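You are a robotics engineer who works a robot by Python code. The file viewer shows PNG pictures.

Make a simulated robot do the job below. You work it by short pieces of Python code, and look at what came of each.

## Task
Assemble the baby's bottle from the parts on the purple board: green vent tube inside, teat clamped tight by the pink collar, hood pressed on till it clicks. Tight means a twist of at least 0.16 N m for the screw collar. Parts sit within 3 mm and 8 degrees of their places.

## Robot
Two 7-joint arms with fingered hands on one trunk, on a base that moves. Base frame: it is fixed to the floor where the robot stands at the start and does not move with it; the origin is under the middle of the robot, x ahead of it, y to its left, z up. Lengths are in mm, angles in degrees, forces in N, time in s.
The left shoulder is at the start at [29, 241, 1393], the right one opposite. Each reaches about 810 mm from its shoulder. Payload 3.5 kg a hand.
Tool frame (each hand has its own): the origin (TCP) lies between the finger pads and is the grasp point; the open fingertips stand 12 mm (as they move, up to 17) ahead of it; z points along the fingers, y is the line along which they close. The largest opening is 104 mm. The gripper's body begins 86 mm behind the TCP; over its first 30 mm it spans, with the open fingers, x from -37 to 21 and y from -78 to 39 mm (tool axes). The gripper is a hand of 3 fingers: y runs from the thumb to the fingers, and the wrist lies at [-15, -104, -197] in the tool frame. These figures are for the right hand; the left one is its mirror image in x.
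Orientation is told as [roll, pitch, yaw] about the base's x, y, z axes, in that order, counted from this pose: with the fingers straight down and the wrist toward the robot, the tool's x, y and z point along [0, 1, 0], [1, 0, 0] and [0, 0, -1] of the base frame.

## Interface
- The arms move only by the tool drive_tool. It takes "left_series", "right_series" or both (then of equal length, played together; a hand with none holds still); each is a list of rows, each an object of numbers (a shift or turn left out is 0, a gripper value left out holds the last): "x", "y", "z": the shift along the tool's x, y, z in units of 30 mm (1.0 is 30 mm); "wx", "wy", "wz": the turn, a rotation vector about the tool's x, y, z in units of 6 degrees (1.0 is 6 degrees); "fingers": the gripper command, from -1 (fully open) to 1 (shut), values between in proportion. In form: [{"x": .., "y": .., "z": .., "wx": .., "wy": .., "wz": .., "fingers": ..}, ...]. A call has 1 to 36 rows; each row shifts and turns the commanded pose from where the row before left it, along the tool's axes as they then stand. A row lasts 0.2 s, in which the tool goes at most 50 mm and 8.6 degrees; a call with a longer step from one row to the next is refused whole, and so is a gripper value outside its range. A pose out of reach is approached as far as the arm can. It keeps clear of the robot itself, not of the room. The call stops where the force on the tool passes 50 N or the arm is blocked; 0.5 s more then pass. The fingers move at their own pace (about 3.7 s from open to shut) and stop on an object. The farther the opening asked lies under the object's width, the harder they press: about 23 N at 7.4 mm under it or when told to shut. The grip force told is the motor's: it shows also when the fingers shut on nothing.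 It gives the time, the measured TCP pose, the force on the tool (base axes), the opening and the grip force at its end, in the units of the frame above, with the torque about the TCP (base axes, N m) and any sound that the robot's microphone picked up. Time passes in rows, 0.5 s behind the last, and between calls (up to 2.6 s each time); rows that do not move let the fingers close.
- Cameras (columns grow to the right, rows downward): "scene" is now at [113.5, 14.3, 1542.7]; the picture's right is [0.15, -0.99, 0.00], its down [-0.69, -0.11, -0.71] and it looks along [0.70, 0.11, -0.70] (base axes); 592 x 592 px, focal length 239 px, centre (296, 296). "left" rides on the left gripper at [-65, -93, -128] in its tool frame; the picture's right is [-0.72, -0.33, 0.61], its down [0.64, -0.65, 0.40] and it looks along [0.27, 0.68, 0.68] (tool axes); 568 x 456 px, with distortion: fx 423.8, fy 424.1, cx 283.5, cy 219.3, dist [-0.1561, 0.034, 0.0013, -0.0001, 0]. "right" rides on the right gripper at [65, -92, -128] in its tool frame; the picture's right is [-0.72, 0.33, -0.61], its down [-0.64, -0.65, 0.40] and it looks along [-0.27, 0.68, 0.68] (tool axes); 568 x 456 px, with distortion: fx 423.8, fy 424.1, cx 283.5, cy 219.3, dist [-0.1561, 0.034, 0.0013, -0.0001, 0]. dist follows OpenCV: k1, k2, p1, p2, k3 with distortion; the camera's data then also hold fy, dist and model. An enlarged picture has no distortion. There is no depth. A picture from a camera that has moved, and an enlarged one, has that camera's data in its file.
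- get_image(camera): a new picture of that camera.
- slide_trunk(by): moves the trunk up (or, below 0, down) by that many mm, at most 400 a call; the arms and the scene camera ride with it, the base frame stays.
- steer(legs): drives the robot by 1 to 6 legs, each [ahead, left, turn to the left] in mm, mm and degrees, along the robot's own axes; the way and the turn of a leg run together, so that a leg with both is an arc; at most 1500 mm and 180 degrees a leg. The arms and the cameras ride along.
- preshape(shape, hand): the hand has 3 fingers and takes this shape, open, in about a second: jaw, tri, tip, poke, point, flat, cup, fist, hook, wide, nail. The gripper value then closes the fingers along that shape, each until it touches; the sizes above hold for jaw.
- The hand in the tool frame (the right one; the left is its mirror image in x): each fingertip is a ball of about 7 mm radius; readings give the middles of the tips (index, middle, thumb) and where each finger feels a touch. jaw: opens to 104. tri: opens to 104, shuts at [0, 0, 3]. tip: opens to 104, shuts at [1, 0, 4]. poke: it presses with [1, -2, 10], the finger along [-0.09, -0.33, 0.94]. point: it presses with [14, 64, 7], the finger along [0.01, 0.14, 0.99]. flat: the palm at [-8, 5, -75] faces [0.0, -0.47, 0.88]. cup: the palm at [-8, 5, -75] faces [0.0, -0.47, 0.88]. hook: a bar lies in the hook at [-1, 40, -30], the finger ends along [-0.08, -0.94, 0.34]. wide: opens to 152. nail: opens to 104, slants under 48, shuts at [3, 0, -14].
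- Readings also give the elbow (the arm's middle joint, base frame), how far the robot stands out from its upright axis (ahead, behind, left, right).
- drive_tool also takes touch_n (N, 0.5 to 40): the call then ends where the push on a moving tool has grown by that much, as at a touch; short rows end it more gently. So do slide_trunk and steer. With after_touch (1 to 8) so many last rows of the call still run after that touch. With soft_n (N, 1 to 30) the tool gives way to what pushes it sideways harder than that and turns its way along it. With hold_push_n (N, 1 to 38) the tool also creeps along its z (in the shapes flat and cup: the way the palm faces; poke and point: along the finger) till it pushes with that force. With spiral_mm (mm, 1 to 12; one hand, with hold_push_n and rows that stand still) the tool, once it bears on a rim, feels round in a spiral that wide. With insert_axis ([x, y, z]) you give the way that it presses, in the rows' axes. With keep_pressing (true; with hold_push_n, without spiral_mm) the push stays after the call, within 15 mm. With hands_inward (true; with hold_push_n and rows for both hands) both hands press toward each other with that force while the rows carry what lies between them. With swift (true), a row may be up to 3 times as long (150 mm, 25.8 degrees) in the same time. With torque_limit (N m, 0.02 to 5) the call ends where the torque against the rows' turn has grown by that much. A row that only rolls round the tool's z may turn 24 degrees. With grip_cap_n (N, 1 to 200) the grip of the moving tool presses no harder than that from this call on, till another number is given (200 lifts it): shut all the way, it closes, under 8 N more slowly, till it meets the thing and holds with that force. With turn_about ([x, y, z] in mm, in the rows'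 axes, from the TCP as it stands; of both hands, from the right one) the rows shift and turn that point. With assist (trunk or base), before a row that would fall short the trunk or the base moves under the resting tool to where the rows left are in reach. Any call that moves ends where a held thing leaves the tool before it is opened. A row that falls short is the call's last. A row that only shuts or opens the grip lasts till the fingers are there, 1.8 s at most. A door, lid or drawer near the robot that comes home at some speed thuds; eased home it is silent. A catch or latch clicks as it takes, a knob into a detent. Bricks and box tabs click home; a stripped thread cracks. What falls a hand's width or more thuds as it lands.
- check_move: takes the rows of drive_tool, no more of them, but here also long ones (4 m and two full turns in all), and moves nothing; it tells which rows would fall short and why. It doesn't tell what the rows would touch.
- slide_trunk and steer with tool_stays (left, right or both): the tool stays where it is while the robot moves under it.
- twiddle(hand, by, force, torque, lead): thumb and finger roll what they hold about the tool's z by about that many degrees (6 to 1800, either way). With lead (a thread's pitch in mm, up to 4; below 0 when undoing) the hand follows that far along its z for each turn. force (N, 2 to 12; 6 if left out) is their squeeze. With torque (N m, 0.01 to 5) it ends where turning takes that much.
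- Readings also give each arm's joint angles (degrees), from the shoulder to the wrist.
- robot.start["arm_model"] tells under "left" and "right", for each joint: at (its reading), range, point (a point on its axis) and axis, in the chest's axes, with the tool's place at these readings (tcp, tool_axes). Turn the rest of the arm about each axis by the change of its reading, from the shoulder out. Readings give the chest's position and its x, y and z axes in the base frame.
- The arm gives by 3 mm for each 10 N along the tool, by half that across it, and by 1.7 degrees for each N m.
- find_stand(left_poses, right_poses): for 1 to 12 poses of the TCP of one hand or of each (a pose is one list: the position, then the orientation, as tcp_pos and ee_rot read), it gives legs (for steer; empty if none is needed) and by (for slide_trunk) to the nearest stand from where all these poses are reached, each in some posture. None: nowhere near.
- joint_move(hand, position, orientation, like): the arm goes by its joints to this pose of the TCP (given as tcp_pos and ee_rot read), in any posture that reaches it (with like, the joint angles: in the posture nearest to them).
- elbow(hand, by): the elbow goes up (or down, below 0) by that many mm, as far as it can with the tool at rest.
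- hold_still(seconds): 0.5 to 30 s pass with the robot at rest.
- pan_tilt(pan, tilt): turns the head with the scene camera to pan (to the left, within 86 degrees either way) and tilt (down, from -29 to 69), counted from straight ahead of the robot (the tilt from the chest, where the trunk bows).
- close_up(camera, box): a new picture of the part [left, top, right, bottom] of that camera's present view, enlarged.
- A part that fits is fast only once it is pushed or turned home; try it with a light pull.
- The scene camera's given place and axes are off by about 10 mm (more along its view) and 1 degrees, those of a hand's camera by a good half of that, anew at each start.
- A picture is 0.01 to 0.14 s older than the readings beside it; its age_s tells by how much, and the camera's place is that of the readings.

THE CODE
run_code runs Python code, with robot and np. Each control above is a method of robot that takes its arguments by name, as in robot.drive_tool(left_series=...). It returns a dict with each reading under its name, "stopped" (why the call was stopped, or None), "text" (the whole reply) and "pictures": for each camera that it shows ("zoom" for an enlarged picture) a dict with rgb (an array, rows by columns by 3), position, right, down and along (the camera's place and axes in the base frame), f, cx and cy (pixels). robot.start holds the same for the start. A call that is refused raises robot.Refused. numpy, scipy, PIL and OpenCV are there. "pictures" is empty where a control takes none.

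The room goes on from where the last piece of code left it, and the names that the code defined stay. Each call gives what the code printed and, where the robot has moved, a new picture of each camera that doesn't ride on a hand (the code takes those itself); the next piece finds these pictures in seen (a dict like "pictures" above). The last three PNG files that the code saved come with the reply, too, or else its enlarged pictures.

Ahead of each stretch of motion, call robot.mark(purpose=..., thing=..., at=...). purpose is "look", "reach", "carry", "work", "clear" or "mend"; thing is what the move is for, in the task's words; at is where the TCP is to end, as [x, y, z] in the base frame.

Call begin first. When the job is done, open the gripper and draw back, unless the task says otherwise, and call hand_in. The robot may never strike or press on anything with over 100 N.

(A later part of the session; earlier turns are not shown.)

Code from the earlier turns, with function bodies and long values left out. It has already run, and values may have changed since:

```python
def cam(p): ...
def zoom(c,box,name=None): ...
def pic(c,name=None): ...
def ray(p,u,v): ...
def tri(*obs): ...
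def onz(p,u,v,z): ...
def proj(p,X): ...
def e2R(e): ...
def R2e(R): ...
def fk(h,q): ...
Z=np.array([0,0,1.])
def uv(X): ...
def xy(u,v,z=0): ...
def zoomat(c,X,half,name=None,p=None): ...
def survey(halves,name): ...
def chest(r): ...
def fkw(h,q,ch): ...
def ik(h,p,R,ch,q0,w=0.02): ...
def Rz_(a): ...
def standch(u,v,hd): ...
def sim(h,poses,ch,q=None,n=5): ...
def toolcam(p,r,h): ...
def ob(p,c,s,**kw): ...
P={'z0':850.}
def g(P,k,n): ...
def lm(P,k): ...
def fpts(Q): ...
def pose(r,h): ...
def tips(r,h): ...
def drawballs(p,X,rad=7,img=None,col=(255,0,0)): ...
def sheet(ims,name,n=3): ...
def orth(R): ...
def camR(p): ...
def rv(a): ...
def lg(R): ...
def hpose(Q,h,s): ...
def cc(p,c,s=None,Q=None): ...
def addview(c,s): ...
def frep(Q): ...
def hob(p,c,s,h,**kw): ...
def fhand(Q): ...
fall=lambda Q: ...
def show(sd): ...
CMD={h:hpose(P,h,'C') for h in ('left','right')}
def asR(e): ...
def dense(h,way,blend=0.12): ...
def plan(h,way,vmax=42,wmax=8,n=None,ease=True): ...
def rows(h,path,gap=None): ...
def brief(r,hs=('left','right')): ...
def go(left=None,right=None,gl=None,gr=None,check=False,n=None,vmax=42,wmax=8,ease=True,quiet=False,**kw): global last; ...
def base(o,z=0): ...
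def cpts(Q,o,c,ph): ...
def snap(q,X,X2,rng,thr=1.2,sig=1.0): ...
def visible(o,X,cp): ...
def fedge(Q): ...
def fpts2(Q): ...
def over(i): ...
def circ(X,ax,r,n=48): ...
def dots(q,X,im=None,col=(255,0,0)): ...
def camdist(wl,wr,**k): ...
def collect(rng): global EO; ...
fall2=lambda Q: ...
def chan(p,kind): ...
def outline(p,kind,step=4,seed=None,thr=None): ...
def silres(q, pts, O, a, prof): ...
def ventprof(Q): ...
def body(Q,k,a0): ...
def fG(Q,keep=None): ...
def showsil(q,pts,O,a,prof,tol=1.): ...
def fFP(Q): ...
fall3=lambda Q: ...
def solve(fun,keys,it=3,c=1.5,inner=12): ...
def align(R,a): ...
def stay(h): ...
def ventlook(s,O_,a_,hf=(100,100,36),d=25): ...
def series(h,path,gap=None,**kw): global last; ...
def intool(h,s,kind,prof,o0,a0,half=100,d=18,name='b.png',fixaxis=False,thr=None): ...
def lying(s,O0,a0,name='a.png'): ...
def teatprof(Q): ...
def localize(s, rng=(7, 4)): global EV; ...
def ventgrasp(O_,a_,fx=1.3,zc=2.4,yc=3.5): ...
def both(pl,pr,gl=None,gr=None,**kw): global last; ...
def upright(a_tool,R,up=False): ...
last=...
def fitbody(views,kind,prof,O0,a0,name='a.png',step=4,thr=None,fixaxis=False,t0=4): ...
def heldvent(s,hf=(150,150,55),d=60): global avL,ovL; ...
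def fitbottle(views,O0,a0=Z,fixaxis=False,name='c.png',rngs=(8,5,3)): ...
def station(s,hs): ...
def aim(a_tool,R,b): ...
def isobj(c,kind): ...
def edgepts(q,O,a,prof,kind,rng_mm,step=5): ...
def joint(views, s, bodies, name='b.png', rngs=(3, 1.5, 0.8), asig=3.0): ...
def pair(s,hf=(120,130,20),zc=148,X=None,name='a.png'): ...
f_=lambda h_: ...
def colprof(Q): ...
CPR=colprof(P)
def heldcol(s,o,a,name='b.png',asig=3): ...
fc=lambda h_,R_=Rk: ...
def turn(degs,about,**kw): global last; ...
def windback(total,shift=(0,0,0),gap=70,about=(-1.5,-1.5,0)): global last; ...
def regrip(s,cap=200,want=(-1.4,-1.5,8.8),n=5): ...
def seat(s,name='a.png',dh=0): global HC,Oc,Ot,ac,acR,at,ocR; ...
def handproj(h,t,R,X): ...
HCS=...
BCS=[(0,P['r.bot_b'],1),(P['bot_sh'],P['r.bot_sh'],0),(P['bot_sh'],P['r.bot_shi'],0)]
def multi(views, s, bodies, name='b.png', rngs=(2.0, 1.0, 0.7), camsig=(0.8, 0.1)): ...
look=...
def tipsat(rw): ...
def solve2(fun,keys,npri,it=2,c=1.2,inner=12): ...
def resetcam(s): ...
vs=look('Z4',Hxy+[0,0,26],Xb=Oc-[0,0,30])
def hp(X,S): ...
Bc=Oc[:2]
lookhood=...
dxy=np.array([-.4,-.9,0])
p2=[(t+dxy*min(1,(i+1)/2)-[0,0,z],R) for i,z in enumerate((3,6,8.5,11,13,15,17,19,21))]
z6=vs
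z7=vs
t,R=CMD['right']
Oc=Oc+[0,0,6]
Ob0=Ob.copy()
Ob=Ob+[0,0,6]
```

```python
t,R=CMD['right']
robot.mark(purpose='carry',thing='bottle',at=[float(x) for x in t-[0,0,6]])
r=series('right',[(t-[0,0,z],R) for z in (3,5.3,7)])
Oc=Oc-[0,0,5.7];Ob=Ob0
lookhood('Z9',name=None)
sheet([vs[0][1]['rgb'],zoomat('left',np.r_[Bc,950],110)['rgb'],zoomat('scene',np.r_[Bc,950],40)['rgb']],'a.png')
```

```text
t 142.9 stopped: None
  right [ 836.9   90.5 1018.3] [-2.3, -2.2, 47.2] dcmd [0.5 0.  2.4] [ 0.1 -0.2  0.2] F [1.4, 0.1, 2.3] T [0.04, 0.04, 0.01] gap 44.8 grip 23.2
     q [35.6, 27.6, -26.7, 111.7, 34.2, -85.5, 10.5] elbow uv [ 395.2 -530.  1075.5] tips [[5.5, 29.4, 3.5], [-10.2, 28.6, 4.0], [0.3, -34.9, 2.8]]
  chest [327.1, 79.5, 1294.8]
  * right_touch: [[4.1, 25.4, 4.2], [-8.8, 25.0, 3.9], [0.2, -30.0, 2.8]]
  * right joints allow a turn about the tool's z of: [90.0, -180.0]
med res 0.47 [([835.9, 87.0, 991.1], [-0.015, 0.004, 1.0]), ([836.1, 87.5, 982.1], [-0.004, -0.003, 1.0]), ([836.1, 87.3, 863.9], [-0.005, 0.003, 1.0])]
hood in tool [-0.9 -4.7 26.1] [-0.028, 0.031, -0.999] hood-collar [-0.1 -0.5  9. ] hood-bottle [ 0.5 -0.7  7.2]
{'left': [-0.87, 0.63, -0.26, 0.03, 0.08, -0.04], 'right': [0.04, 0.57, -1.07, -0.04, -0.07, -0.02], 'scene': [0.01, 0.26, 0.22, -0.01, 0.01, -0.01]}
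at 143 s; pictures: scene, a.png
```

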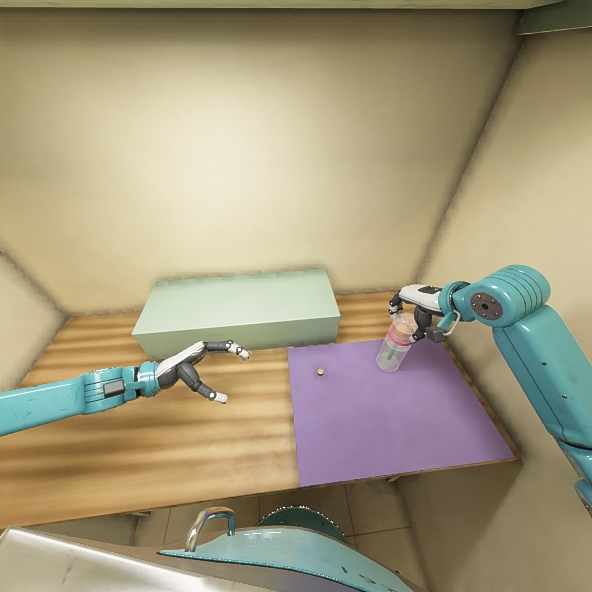

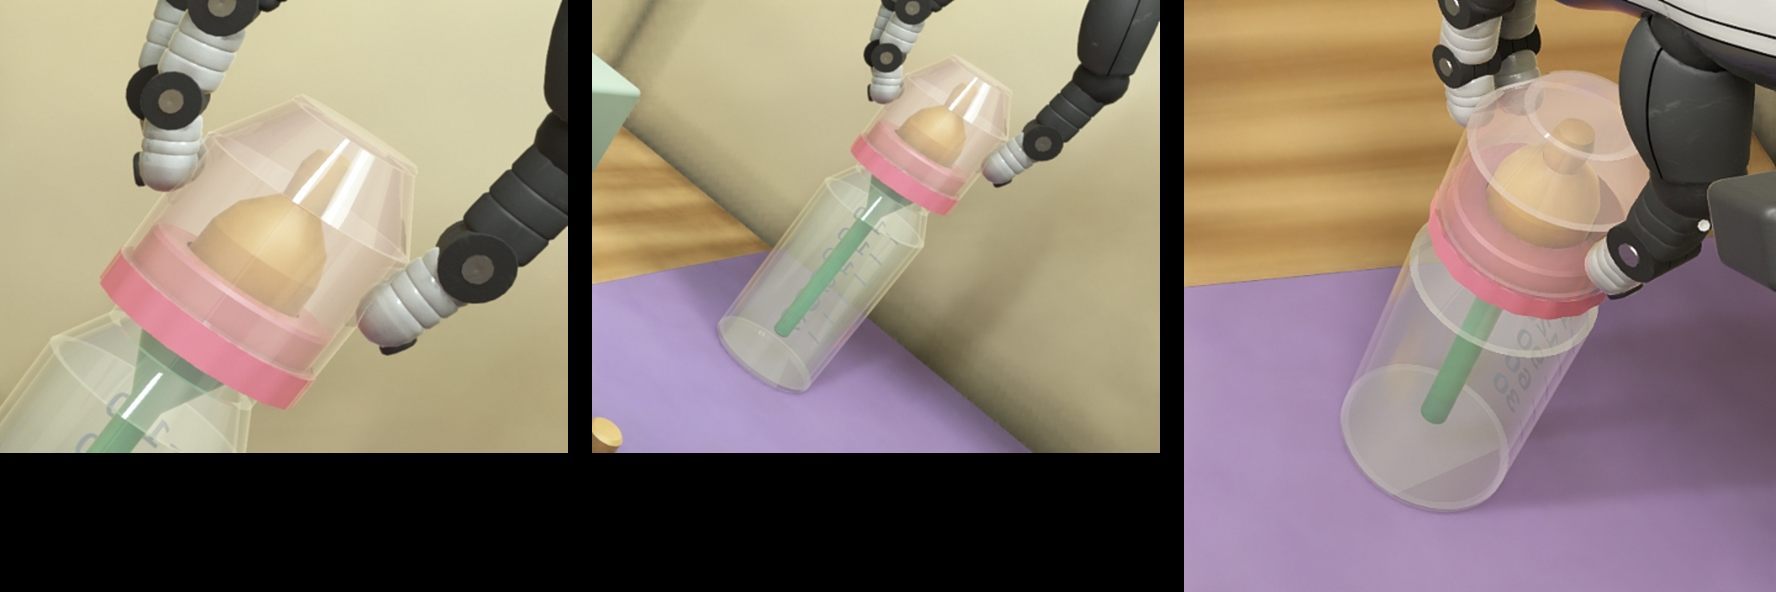

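```python
t,R=CMD['right'];dx=R[:,0]*[1,1,0]
end=t+175*dx+[0,0,65]
way=[(t+[0,0,28],None),(t+20*dx+[0,0,48],None),(t+70*dx+[0,0,60],None),(end,None)]
p3=[CMD['right']]+plan('right',way,32,8)
sim('right',[(str(i),w[0],R) for i,w in enumerate(way)],chest(last))
ck=robot.check_move(right_series=rows('right',p3,88))['text'];print(len(p3),ck)
if ck.startswith('every row'):
    robot.mark(purpose='clear',thing='bottle',at=[float(x) for x in end])
    r=series('right',p3,gap=88)
    vs=look('F1',np.r_[Bc,1005],hh=(50,None,20),Xb=np.r_[Bc,950],hb=(110,None,40))
    res=multi(vs,'F1',[('circ',HCS,Oc+[0,0,8.8],Z,1.5,1.5),('col',CPR,Oc,Z,np.array([2,2,1]),1.),('circ',BCS,Ob,Z,np.array([2,2,.5]),.5)],rngs=(2,1.2,.7),name=None)
    print('hood-collar',res[0][0]-res[1][0],'collar-bottle',res[1][0]-res[2][0])
```

```text
right 0 err 0.0 [ 39.  27. -26. 113.  36. -90.  12.] elb [ 408. -533. 1084.] wr [ 624. -444. 1238.]
right 1 err 0.0 [ 41.  25. -27. 116.  35. -95.  15.] elb [ 422. -526. 1088.] wr [ 621. -424. 1258.]
right 2 err 0.0 [  43.   20.  -32.  119.   31. -100.   21.] elb [ 442. -502. 1087.] wr [ 611. -375. 1270.]
right 3 err 0.0 [  46.    7.  -44.  121.   20. -108.   31.] elb [ 473. -438. 1082.] wr [ 590. -272. 1275.]
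9 every row is in reach
right fingertips at the last pose, as now bent (base frame): [[724.0, 235.0, 1080.0], [736.0, 224.0, 1081.0], [684.0, 185.0, 1079.0]]
t 146.2 stopped: None
  right [ 706.8  210.6 1083.7] [-2.5, -2.2, 47.0] dcmd [-1.8  0.8  2.8] [-0.  -0.4 -0. ] F [0.4, -0.4, -0.3] T [0.01, 0.0, 0.01] gap 89.4 grip 0.1
     q [51.7, 12.4, -50.3, 121.4, 26.3, -105.1, 38.9] elbow uv [ 484.8 -464.7 1106.2] tips [[5.7, 50.3, 4.7], [-11.0, 50.1, 3.8], [0.1, -52.2, 2.8]]
  chest [327.0, 79.4, 1295.2]
  * right joints allow a turn about the tool's z of: [20.0, -210.0]
med res 0.41 [([837.7, 87.2, 990.4], [-0.004, 0.002, 1.0]), ([837.7, 87.5, 981.8], [-0.008, 0.004, 1.0]), ([837.8, 86.2, 863.3], [-0.007, 0.01, 1.0])]
hood-collar [-0.1 -0.3  8.6] collar-bottle [ -0.    1.3 118.5]
at 146 s; pictures: scene, a.png
```

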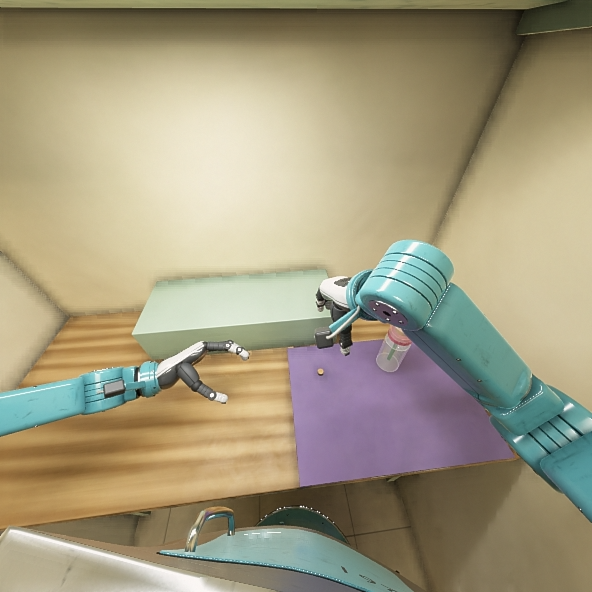

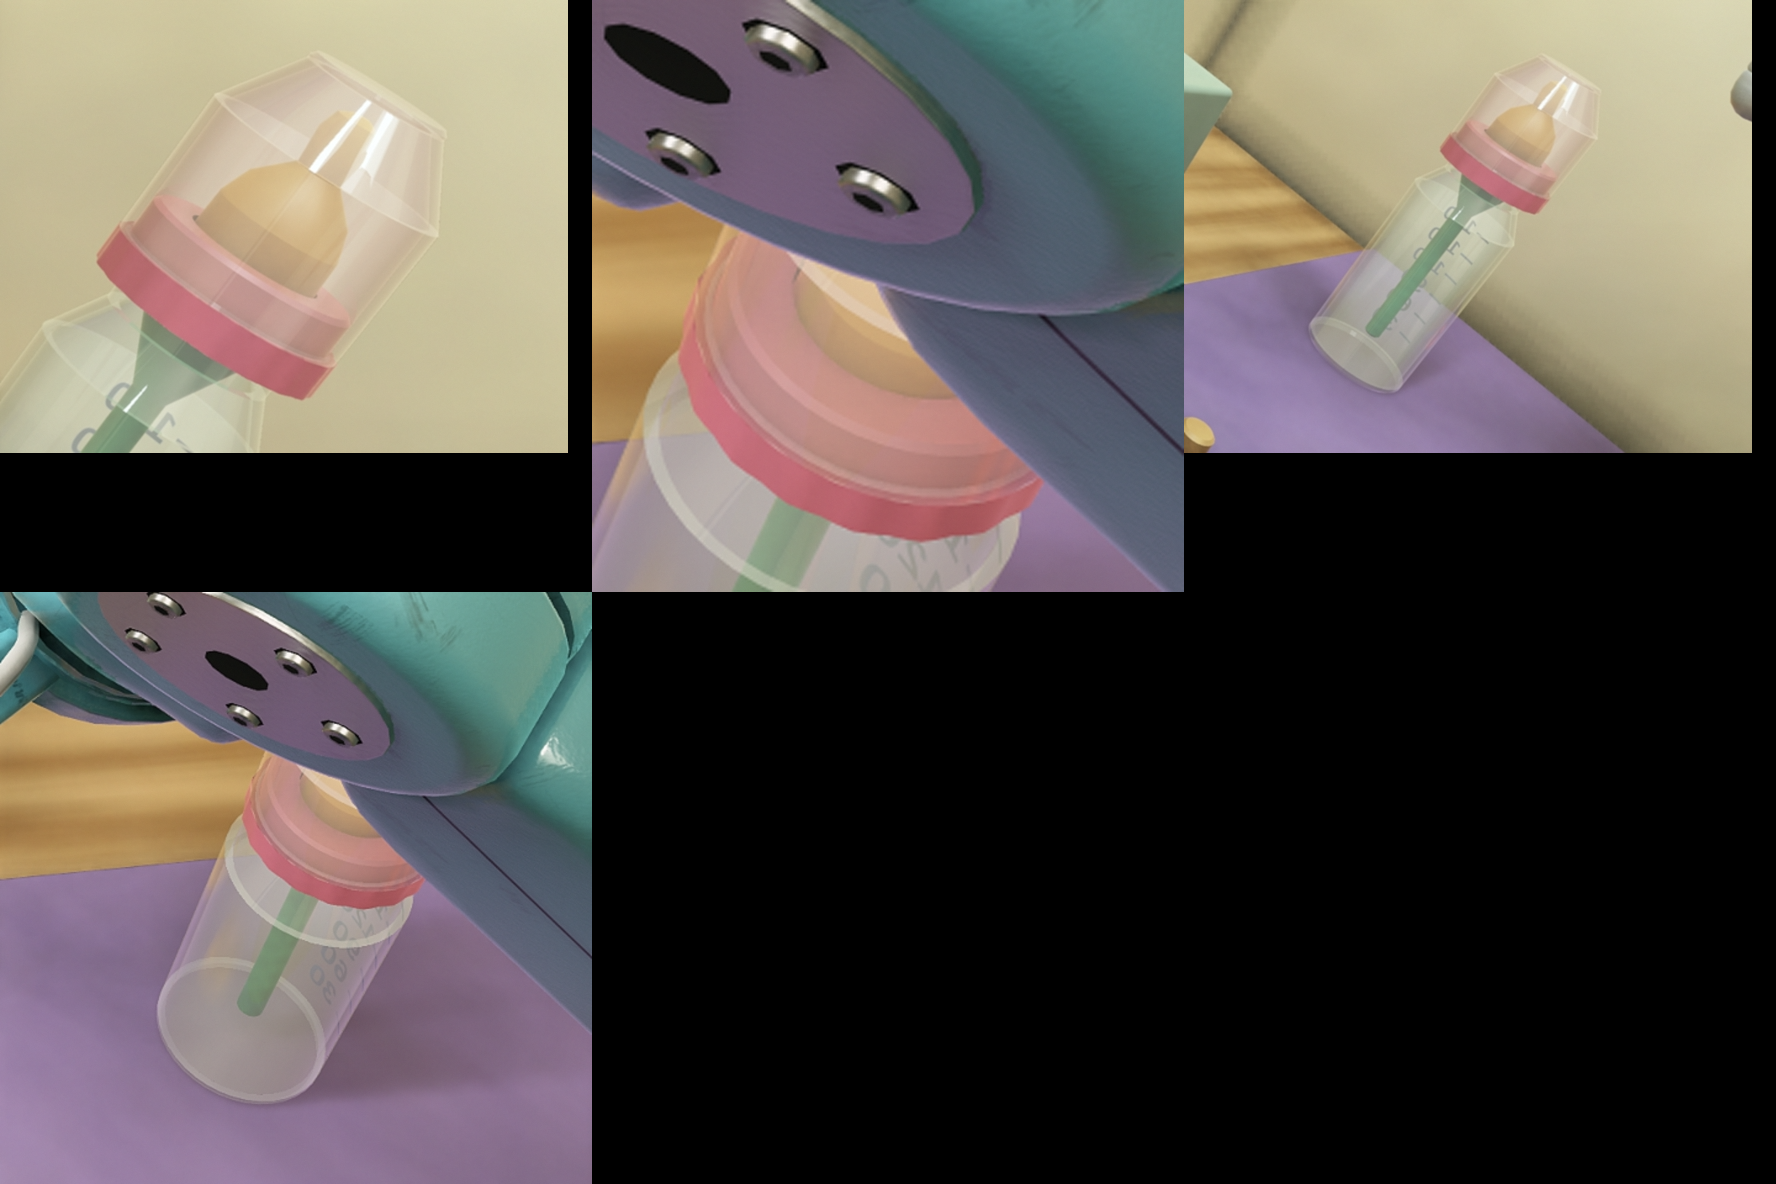

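Request:
hand_in()

```text
Handed in.
```

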